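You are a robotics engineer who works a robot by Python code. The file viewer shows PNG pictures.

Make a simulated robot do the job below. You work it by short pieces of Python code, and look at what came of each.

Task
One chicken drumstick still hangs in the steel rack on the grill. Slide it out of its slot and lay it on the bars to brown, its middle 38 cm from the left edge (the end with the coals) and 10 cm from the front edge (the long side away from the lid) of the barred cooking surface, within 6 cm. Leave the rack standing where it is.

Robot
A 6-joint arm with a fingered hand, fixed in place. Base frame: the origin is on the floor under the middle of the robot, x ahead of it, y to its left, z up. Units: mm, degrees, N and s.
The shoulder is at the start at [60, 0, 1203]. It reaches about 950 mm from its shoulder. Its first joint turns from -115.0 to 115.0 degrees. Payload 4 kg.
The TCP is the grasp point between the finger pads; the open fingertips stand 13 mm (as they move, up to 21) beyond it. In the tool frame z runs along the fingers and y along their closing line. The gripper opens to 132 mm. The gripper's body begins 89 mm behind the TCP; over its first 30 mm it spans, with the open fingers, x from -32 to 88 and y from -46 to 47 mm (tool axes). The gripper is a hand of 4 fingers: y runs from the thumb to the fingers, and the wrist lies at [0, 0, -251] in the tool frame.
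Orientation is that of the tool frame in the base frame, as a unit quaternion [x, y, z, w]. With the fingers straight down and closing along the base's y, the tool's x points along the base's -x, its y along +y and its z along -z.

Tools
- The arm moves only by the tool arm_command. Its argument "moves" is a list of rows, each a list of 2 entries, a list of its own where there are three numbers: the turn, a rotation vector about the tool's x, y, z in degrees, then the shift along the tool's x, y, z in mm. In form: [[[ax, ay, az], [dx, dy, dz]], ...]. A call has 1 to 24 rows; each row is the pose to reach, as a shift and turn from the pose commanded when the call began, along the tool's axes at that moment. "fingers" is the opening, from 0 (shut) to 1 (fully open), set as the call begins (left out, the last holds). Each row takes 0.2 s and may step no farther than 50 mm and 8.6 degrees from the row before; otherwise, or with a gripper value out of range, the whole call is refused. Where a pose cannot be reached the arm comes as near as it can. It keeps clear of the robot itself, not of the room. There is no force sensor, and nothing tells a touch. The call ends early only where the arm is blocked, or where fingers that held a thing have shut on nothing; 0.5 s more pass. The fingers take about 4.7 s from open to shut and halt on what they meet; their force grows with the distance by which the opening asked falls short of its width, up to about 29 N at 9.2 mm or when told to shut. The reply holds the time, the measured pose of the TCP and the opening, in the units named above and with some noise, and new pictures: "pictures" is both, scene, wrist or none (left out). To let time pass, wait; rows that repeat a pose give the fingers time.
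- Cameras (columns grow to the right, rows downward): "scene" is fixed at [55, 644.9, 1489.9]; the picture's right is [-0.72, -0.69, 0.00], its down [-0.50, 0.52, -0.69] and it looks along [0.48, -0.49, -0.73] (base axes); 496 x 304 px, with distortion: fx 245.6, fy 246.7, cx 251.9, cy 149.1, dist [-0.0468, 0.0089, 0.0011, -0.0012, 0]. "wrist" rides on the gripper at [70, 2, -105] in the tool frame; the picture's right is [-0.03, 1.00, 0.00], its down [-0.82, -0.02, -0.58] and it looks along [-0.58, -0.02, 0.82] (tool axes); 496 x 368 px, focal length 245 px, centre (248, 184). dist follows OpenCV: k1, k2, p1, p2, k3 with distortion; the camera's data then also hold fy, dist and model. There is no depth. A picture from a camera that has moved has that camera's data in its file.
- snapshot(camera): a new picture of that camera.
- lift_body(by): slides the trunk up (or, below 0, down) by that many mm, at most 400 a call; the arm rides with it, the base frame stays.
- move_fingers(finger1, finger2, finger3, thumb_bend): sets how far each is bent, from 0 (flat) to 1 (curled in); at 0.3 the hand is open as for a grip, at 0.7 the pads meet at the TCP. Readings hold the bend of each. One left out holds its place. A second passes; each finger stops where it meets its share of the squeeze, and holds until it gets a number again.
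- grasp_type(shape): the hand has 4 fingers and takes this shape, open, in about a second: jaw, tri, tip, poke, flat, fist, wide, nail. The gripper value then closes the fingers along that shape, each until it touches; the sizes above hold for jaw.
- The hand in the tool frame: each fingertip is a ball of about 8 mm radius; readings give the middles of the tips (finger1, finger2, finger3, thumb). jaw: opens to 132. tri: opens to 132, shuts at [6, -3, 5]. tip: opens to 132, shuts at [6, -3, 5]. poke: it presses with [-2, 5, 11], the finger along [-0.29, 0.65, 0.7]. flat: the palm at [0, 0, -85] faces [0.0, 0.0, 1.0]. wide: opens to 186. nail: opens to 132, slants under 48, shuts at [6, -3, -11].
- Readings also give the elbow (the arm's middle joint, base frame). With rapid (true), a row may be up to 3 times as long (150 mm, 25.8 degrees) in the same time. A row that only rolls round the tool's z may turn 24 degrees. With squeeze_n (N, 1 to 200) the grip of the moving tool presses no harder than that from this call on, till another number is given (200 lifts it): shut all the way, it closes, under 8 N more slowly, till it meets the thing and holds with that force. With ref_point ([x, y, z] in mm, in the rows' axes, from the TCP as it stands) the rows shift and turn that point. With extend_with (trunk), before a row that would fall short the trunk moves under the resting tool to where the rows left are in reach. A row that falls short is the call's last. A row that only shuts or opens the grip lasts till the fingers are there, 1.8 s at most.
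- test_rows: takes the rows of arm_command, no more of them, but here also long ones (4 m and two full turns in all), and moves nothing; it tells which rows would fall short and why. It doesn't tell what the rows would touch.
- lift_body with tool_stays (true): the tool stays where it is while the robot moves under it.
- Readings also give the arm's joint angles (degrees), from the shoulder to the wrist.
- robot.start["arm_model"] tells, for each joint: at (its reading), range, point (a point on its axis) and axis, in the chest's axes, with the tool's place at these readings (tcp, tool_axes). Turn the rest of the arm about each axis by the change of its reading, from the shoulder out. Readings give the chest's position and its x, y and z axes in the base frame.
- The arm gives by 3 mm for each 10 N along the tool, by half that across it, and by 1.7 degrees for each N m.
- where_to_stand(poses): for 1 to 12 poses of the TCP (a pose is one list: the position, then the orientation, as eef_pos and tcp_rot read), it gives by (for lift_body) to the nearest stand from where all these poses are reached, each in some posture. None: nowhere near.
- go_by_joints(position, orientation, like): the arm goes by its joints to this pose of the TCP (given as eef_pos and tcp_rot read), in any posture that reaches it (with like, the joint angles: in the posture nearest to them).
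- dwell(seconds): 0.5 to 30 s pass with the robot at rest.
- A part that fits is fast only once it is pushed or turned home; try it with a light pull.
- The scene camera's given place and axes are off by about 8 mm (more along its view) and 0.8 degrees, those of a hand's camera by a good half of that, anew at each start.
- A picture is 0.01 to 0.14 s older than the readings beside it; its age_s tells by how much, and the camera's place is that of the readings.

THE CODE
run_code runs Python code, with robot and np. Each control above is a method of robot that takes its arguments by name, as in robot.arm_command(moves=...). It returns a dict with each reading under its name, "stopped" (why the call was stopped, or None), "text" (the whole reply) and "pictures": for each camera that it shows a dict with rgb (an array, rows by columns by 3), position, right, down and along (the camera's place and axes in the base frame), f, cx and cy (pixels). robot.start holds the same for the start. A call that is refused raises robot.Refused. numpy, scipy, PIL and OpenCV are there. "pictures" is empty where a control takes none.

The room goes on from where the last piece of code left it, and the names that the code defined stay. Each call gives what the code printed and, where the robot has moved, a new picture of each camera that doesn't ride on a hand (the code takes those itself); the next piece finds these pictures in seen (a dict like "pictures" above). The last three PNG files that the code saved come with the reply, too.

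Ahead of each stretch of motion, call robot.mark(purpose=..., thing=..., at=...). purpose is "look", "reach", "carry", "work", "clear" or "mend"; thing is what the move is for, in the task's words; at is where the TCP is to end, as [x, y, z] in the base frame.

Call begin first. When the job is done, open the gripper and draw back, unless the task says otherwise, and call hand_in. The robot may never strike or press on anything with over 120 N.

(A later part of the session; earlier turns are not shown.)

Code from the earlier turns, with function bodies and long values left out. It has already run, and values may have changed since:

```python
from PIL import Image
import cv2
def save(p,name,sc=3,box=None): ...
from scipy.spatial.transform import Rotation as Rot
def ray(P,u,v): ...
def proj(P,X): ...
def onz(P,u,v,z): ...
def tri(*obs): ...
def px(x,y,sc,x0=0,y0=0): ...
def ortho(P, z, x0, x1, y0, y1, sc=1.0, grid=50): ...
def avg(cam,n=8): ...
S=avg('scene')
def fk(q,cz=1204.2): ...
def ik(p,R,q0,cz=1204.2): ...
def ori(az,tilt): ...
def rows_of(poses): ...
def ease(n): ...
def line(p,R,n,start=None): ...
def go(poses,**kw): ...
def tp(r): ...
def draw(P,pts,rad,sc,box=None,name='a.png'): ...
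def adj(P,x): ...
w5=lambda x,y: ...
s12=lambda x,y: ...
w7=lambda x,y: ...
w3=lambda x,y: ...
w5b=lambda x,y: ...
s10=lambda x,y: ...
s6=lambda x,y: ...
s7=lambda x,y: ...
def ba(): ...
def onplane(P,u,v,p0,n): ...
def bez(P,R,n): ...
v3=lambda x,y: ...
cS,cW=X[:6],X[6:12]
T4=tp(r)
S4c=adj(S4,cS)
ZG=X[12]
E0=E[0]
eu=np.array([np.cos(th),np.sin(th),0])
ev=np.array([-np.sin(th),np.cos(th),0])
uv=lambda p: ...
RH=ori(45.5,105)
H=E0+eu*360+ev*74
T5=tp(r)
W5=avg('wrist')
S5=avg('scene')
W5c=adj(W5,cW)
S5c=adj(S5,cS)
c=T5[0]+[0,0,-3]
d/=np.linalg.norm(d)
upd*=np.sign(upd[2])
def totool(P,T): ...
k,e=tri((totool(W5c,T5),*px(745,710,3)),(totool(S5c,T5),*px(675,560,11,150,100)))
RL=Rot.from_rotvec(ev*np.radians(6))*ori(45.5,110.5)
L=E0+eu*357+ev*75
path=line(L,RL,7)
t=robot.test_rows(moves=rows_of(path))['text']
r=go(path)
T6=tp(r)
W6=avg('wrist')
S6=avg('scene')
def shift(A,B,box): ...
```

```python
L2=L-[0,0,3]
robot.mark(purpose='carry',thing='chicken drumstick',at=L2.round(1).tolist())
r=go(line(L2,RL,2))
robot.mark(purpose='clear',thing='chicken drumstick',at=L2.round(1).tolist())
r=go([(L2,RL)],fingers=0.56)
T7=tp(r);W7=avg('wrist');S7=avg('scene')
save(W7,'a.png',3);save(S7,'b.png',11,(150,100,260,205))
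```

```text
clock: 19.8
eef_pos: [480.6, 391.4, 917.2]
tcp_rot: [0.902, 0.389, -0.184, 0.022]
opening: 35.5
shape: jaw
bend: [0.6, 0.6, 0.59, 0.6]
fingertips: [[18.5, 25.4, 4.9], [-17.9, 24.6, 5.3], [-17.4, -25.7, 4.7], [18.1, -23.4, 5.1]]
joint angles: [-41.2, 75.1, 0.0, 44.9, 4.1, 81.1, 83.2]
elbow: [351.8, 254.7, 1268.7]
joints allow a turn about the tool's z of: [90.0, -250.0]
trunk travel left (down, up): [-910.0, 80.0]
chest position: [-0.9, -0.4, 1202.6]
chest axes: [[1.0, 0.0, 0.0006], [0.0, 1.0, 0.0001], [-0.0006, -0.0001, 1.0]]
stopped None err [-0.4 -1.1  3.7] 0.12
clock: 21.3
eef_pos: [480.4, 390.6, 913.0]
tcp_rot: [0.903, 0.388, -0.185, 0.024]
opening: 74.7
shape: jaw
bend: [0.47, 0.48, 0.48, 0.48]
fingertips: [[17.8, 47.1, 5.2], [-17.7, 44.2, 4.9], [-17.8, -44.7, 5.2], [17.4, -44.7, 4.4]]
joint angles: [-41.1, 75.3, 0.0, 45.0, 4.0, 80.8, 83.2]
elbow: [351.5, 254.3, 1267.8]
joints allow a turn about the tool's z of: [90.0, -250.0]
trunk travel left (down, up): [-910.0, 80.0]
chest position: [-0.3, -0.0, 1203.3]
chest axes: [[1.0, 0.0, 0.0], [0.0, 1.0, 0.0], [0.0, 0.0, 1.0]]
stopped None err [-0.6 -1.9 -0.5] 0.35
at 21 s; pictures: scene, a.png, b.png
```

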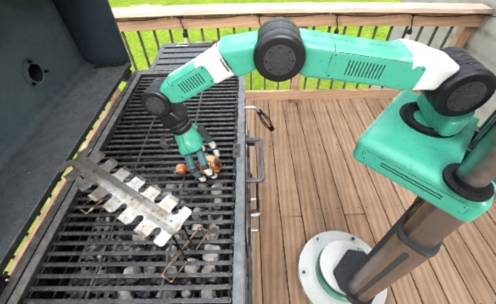

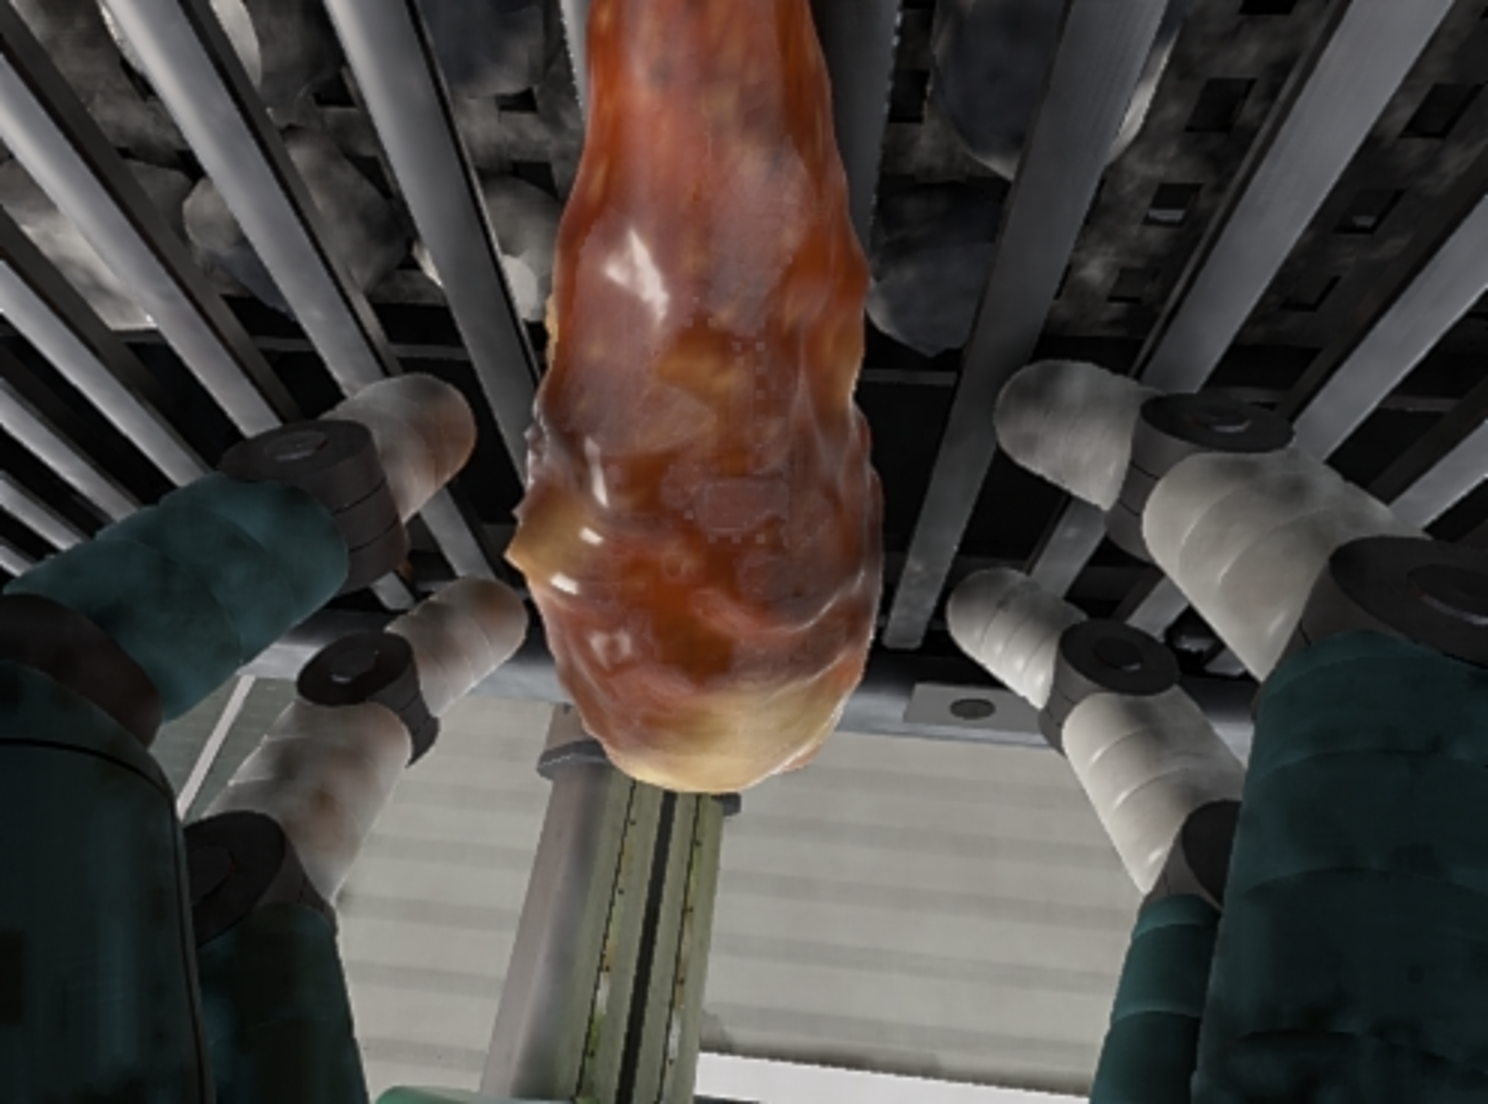

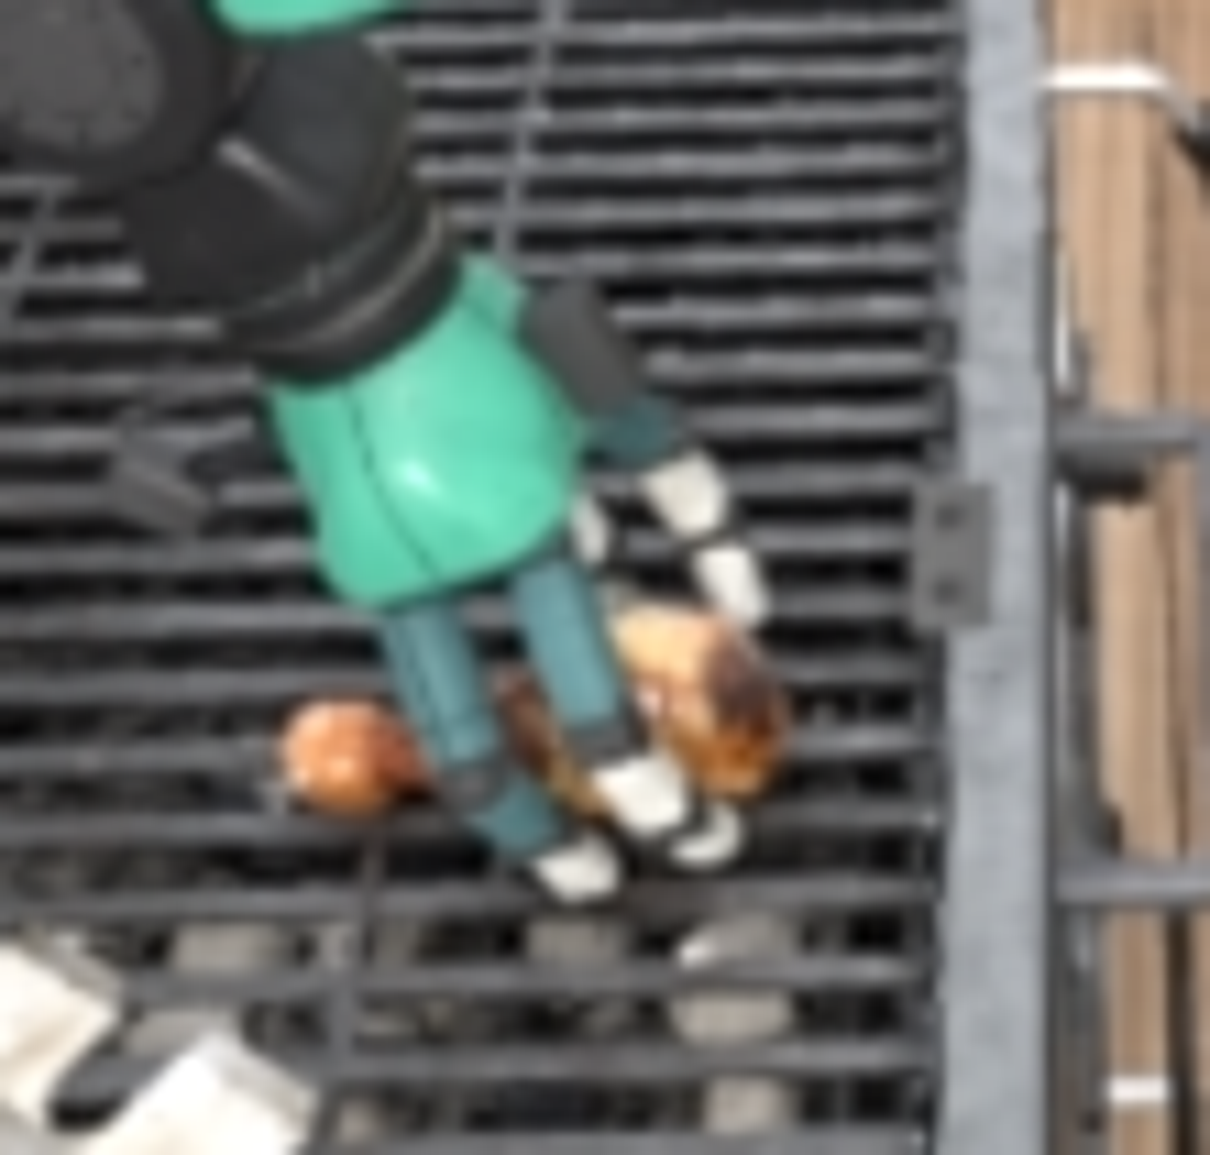

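```python
U=E0+eu*385+ev*135;U[2]=1080
path=bez([L2+[0,0,100]+ev*10,U],ori(45.5,85),9)
t=robot.test_rows(moves=rows_of(path))['text'];print(t)
assert 'every row is in reach' in t
robot.mark(purpose='clear',thing='chicken drumstick',at=U.round(1).tolist())
r=go(path,fingers=1)
T8=tp(r);W8=avg('wrist');S8=avg('scene')
save(W8,'a.png',3);save(S8,'b.png',11,(150,100,260,205))
Image.fromarray(np.hstack([S['rgb'][130:304,50:270],S8['rgb'][130:304,50:270]])).resize((1320,522),Image.BICUBIC).save('c.png')
print('rack shift px',shift(S,S8,(80,165,165,240)))
```

```text
every row is in reach
fingertips at the last pose, as now bent (base frame): [[590.0, 395.0, 1076.0], [563.0, 371.0, 1073.0], [499.0, 434.0, 1073.0], [524.0, 460.0, 1076.0]]
clock: 23.7
eef_pos: [544.1, 414.2, 1077.5]
tcp_rot: [0.921, 0.387, 0.039, -0.017]
opening: 130.0
shape: jaw
bend: [0.3, 0.3, 0.3, 0.31]
fingertips: [[18.4, 74.5, 4.8], [-17.9, 73.9, 4.4], [-17.5, -74.1, 5.7], [18.0, -74.2, 5.5]]
joint angles: [-40.4, 51.1, 0.0, 63.4, 0.5, 60.6, 84.6]
elbow: [309.6, 212.8, 1418.1]
joints allow a turn about the tool's z of: [80.0, -250.0]
trunk travel left (down, up): [-910.0, 80.0]
chest position: [-0.1, 0.1, 1203.3]
chest axes: [[1.0, 0.0, -0.0002], [0.0, 1.0, -0.0001], [0.0002, 0.0001, 1.0]]
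stopped None err [ 1.  -1.5 -2.5] 0.16
rack shift px [0.02 0.49]
at 24 s; pictures: scene, a.png, b.png, c.png
```

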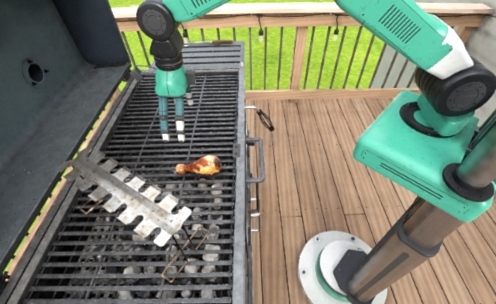

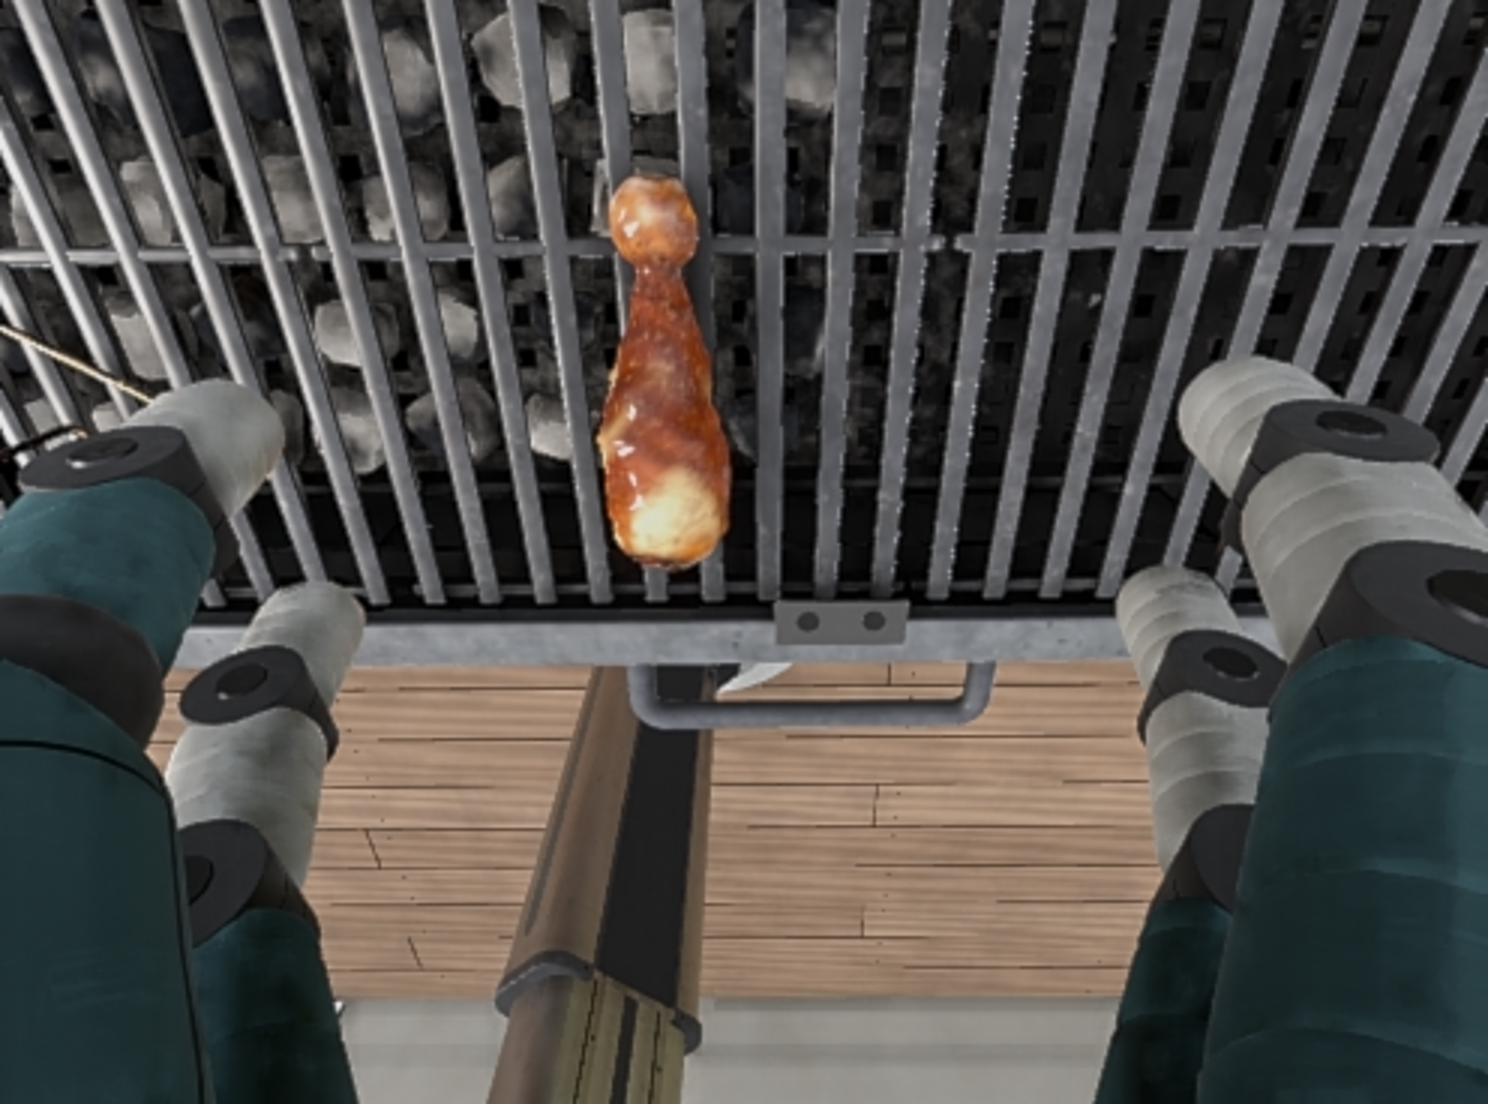

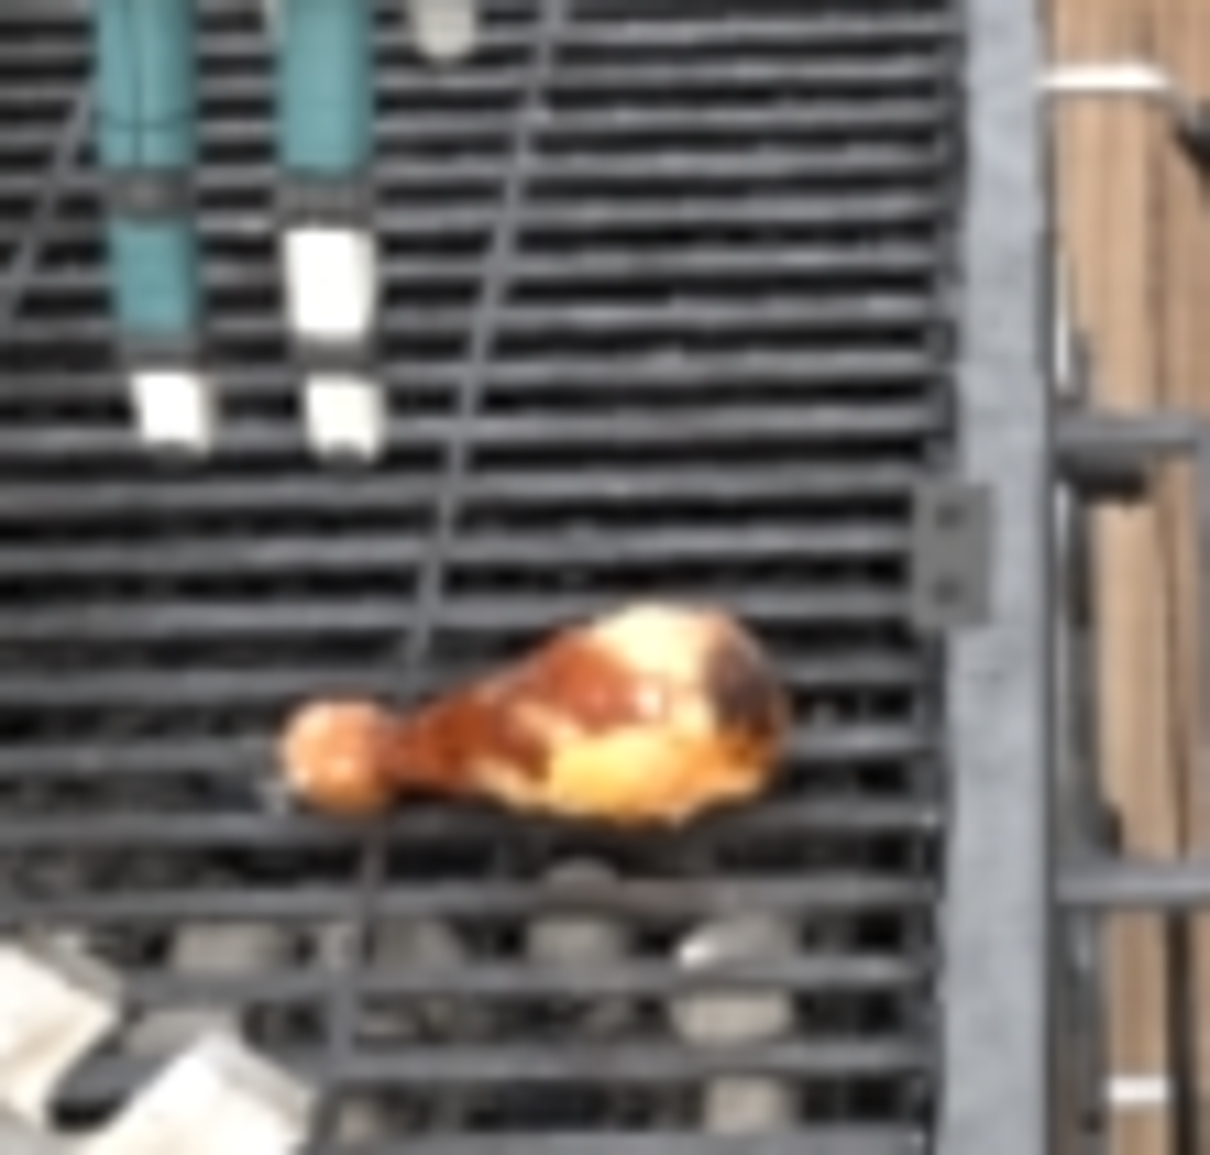

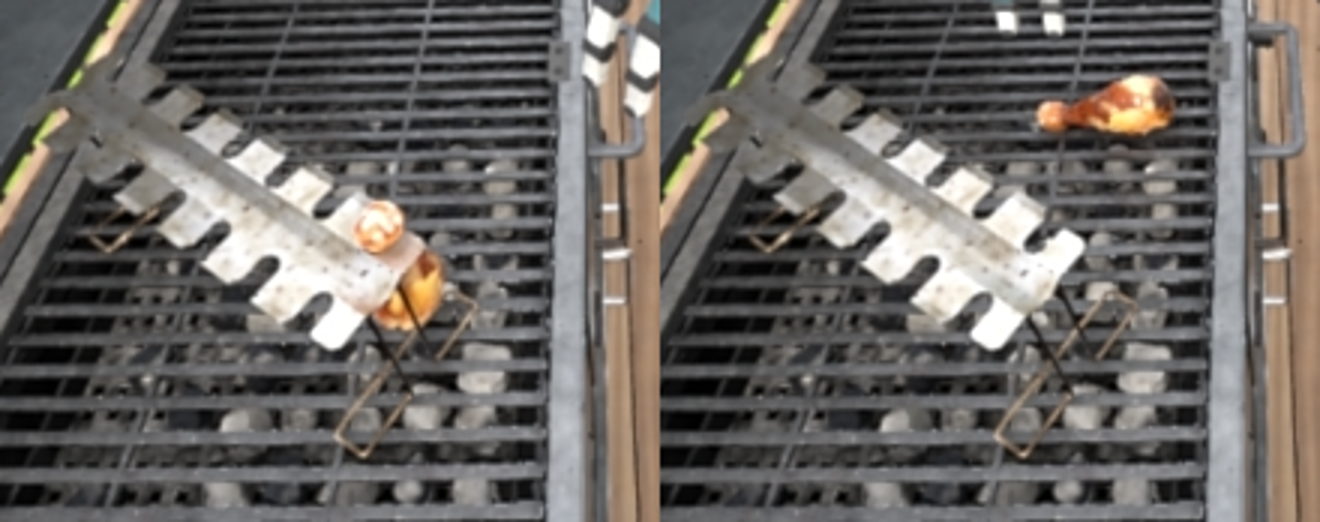

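```python
W8c=adj(W8,cW);S8c=adj(S8,cS)
a,e=tri((W8c,*px(652,175,3)),(S8c,*px(280,752,11,150,100)));b,e2=tri((W8c,*px(668,560,3)),(S8c,*px(790,705,11,150,100)))
print(uv(a),e,uv(b),e2,'middle',uv((a+b)/2),'bar end',uv(onz(W8c,*px(657,600,3),ZG)))
```

```text
[356.5 178.7 902.6] [np.float64(0.1), np.float64(0.1)] [354.6  36.9 917.8] [np.float64(2.8), np.float64(2.8)] middle [355.6 107.8 910.2] bar end [ 3.420e+02 -7.000e-01  8.866e+02]
at 24 s; pictures: none, as the robot has not moved
```

Request:
hand_in()

```text
Handed in.
```

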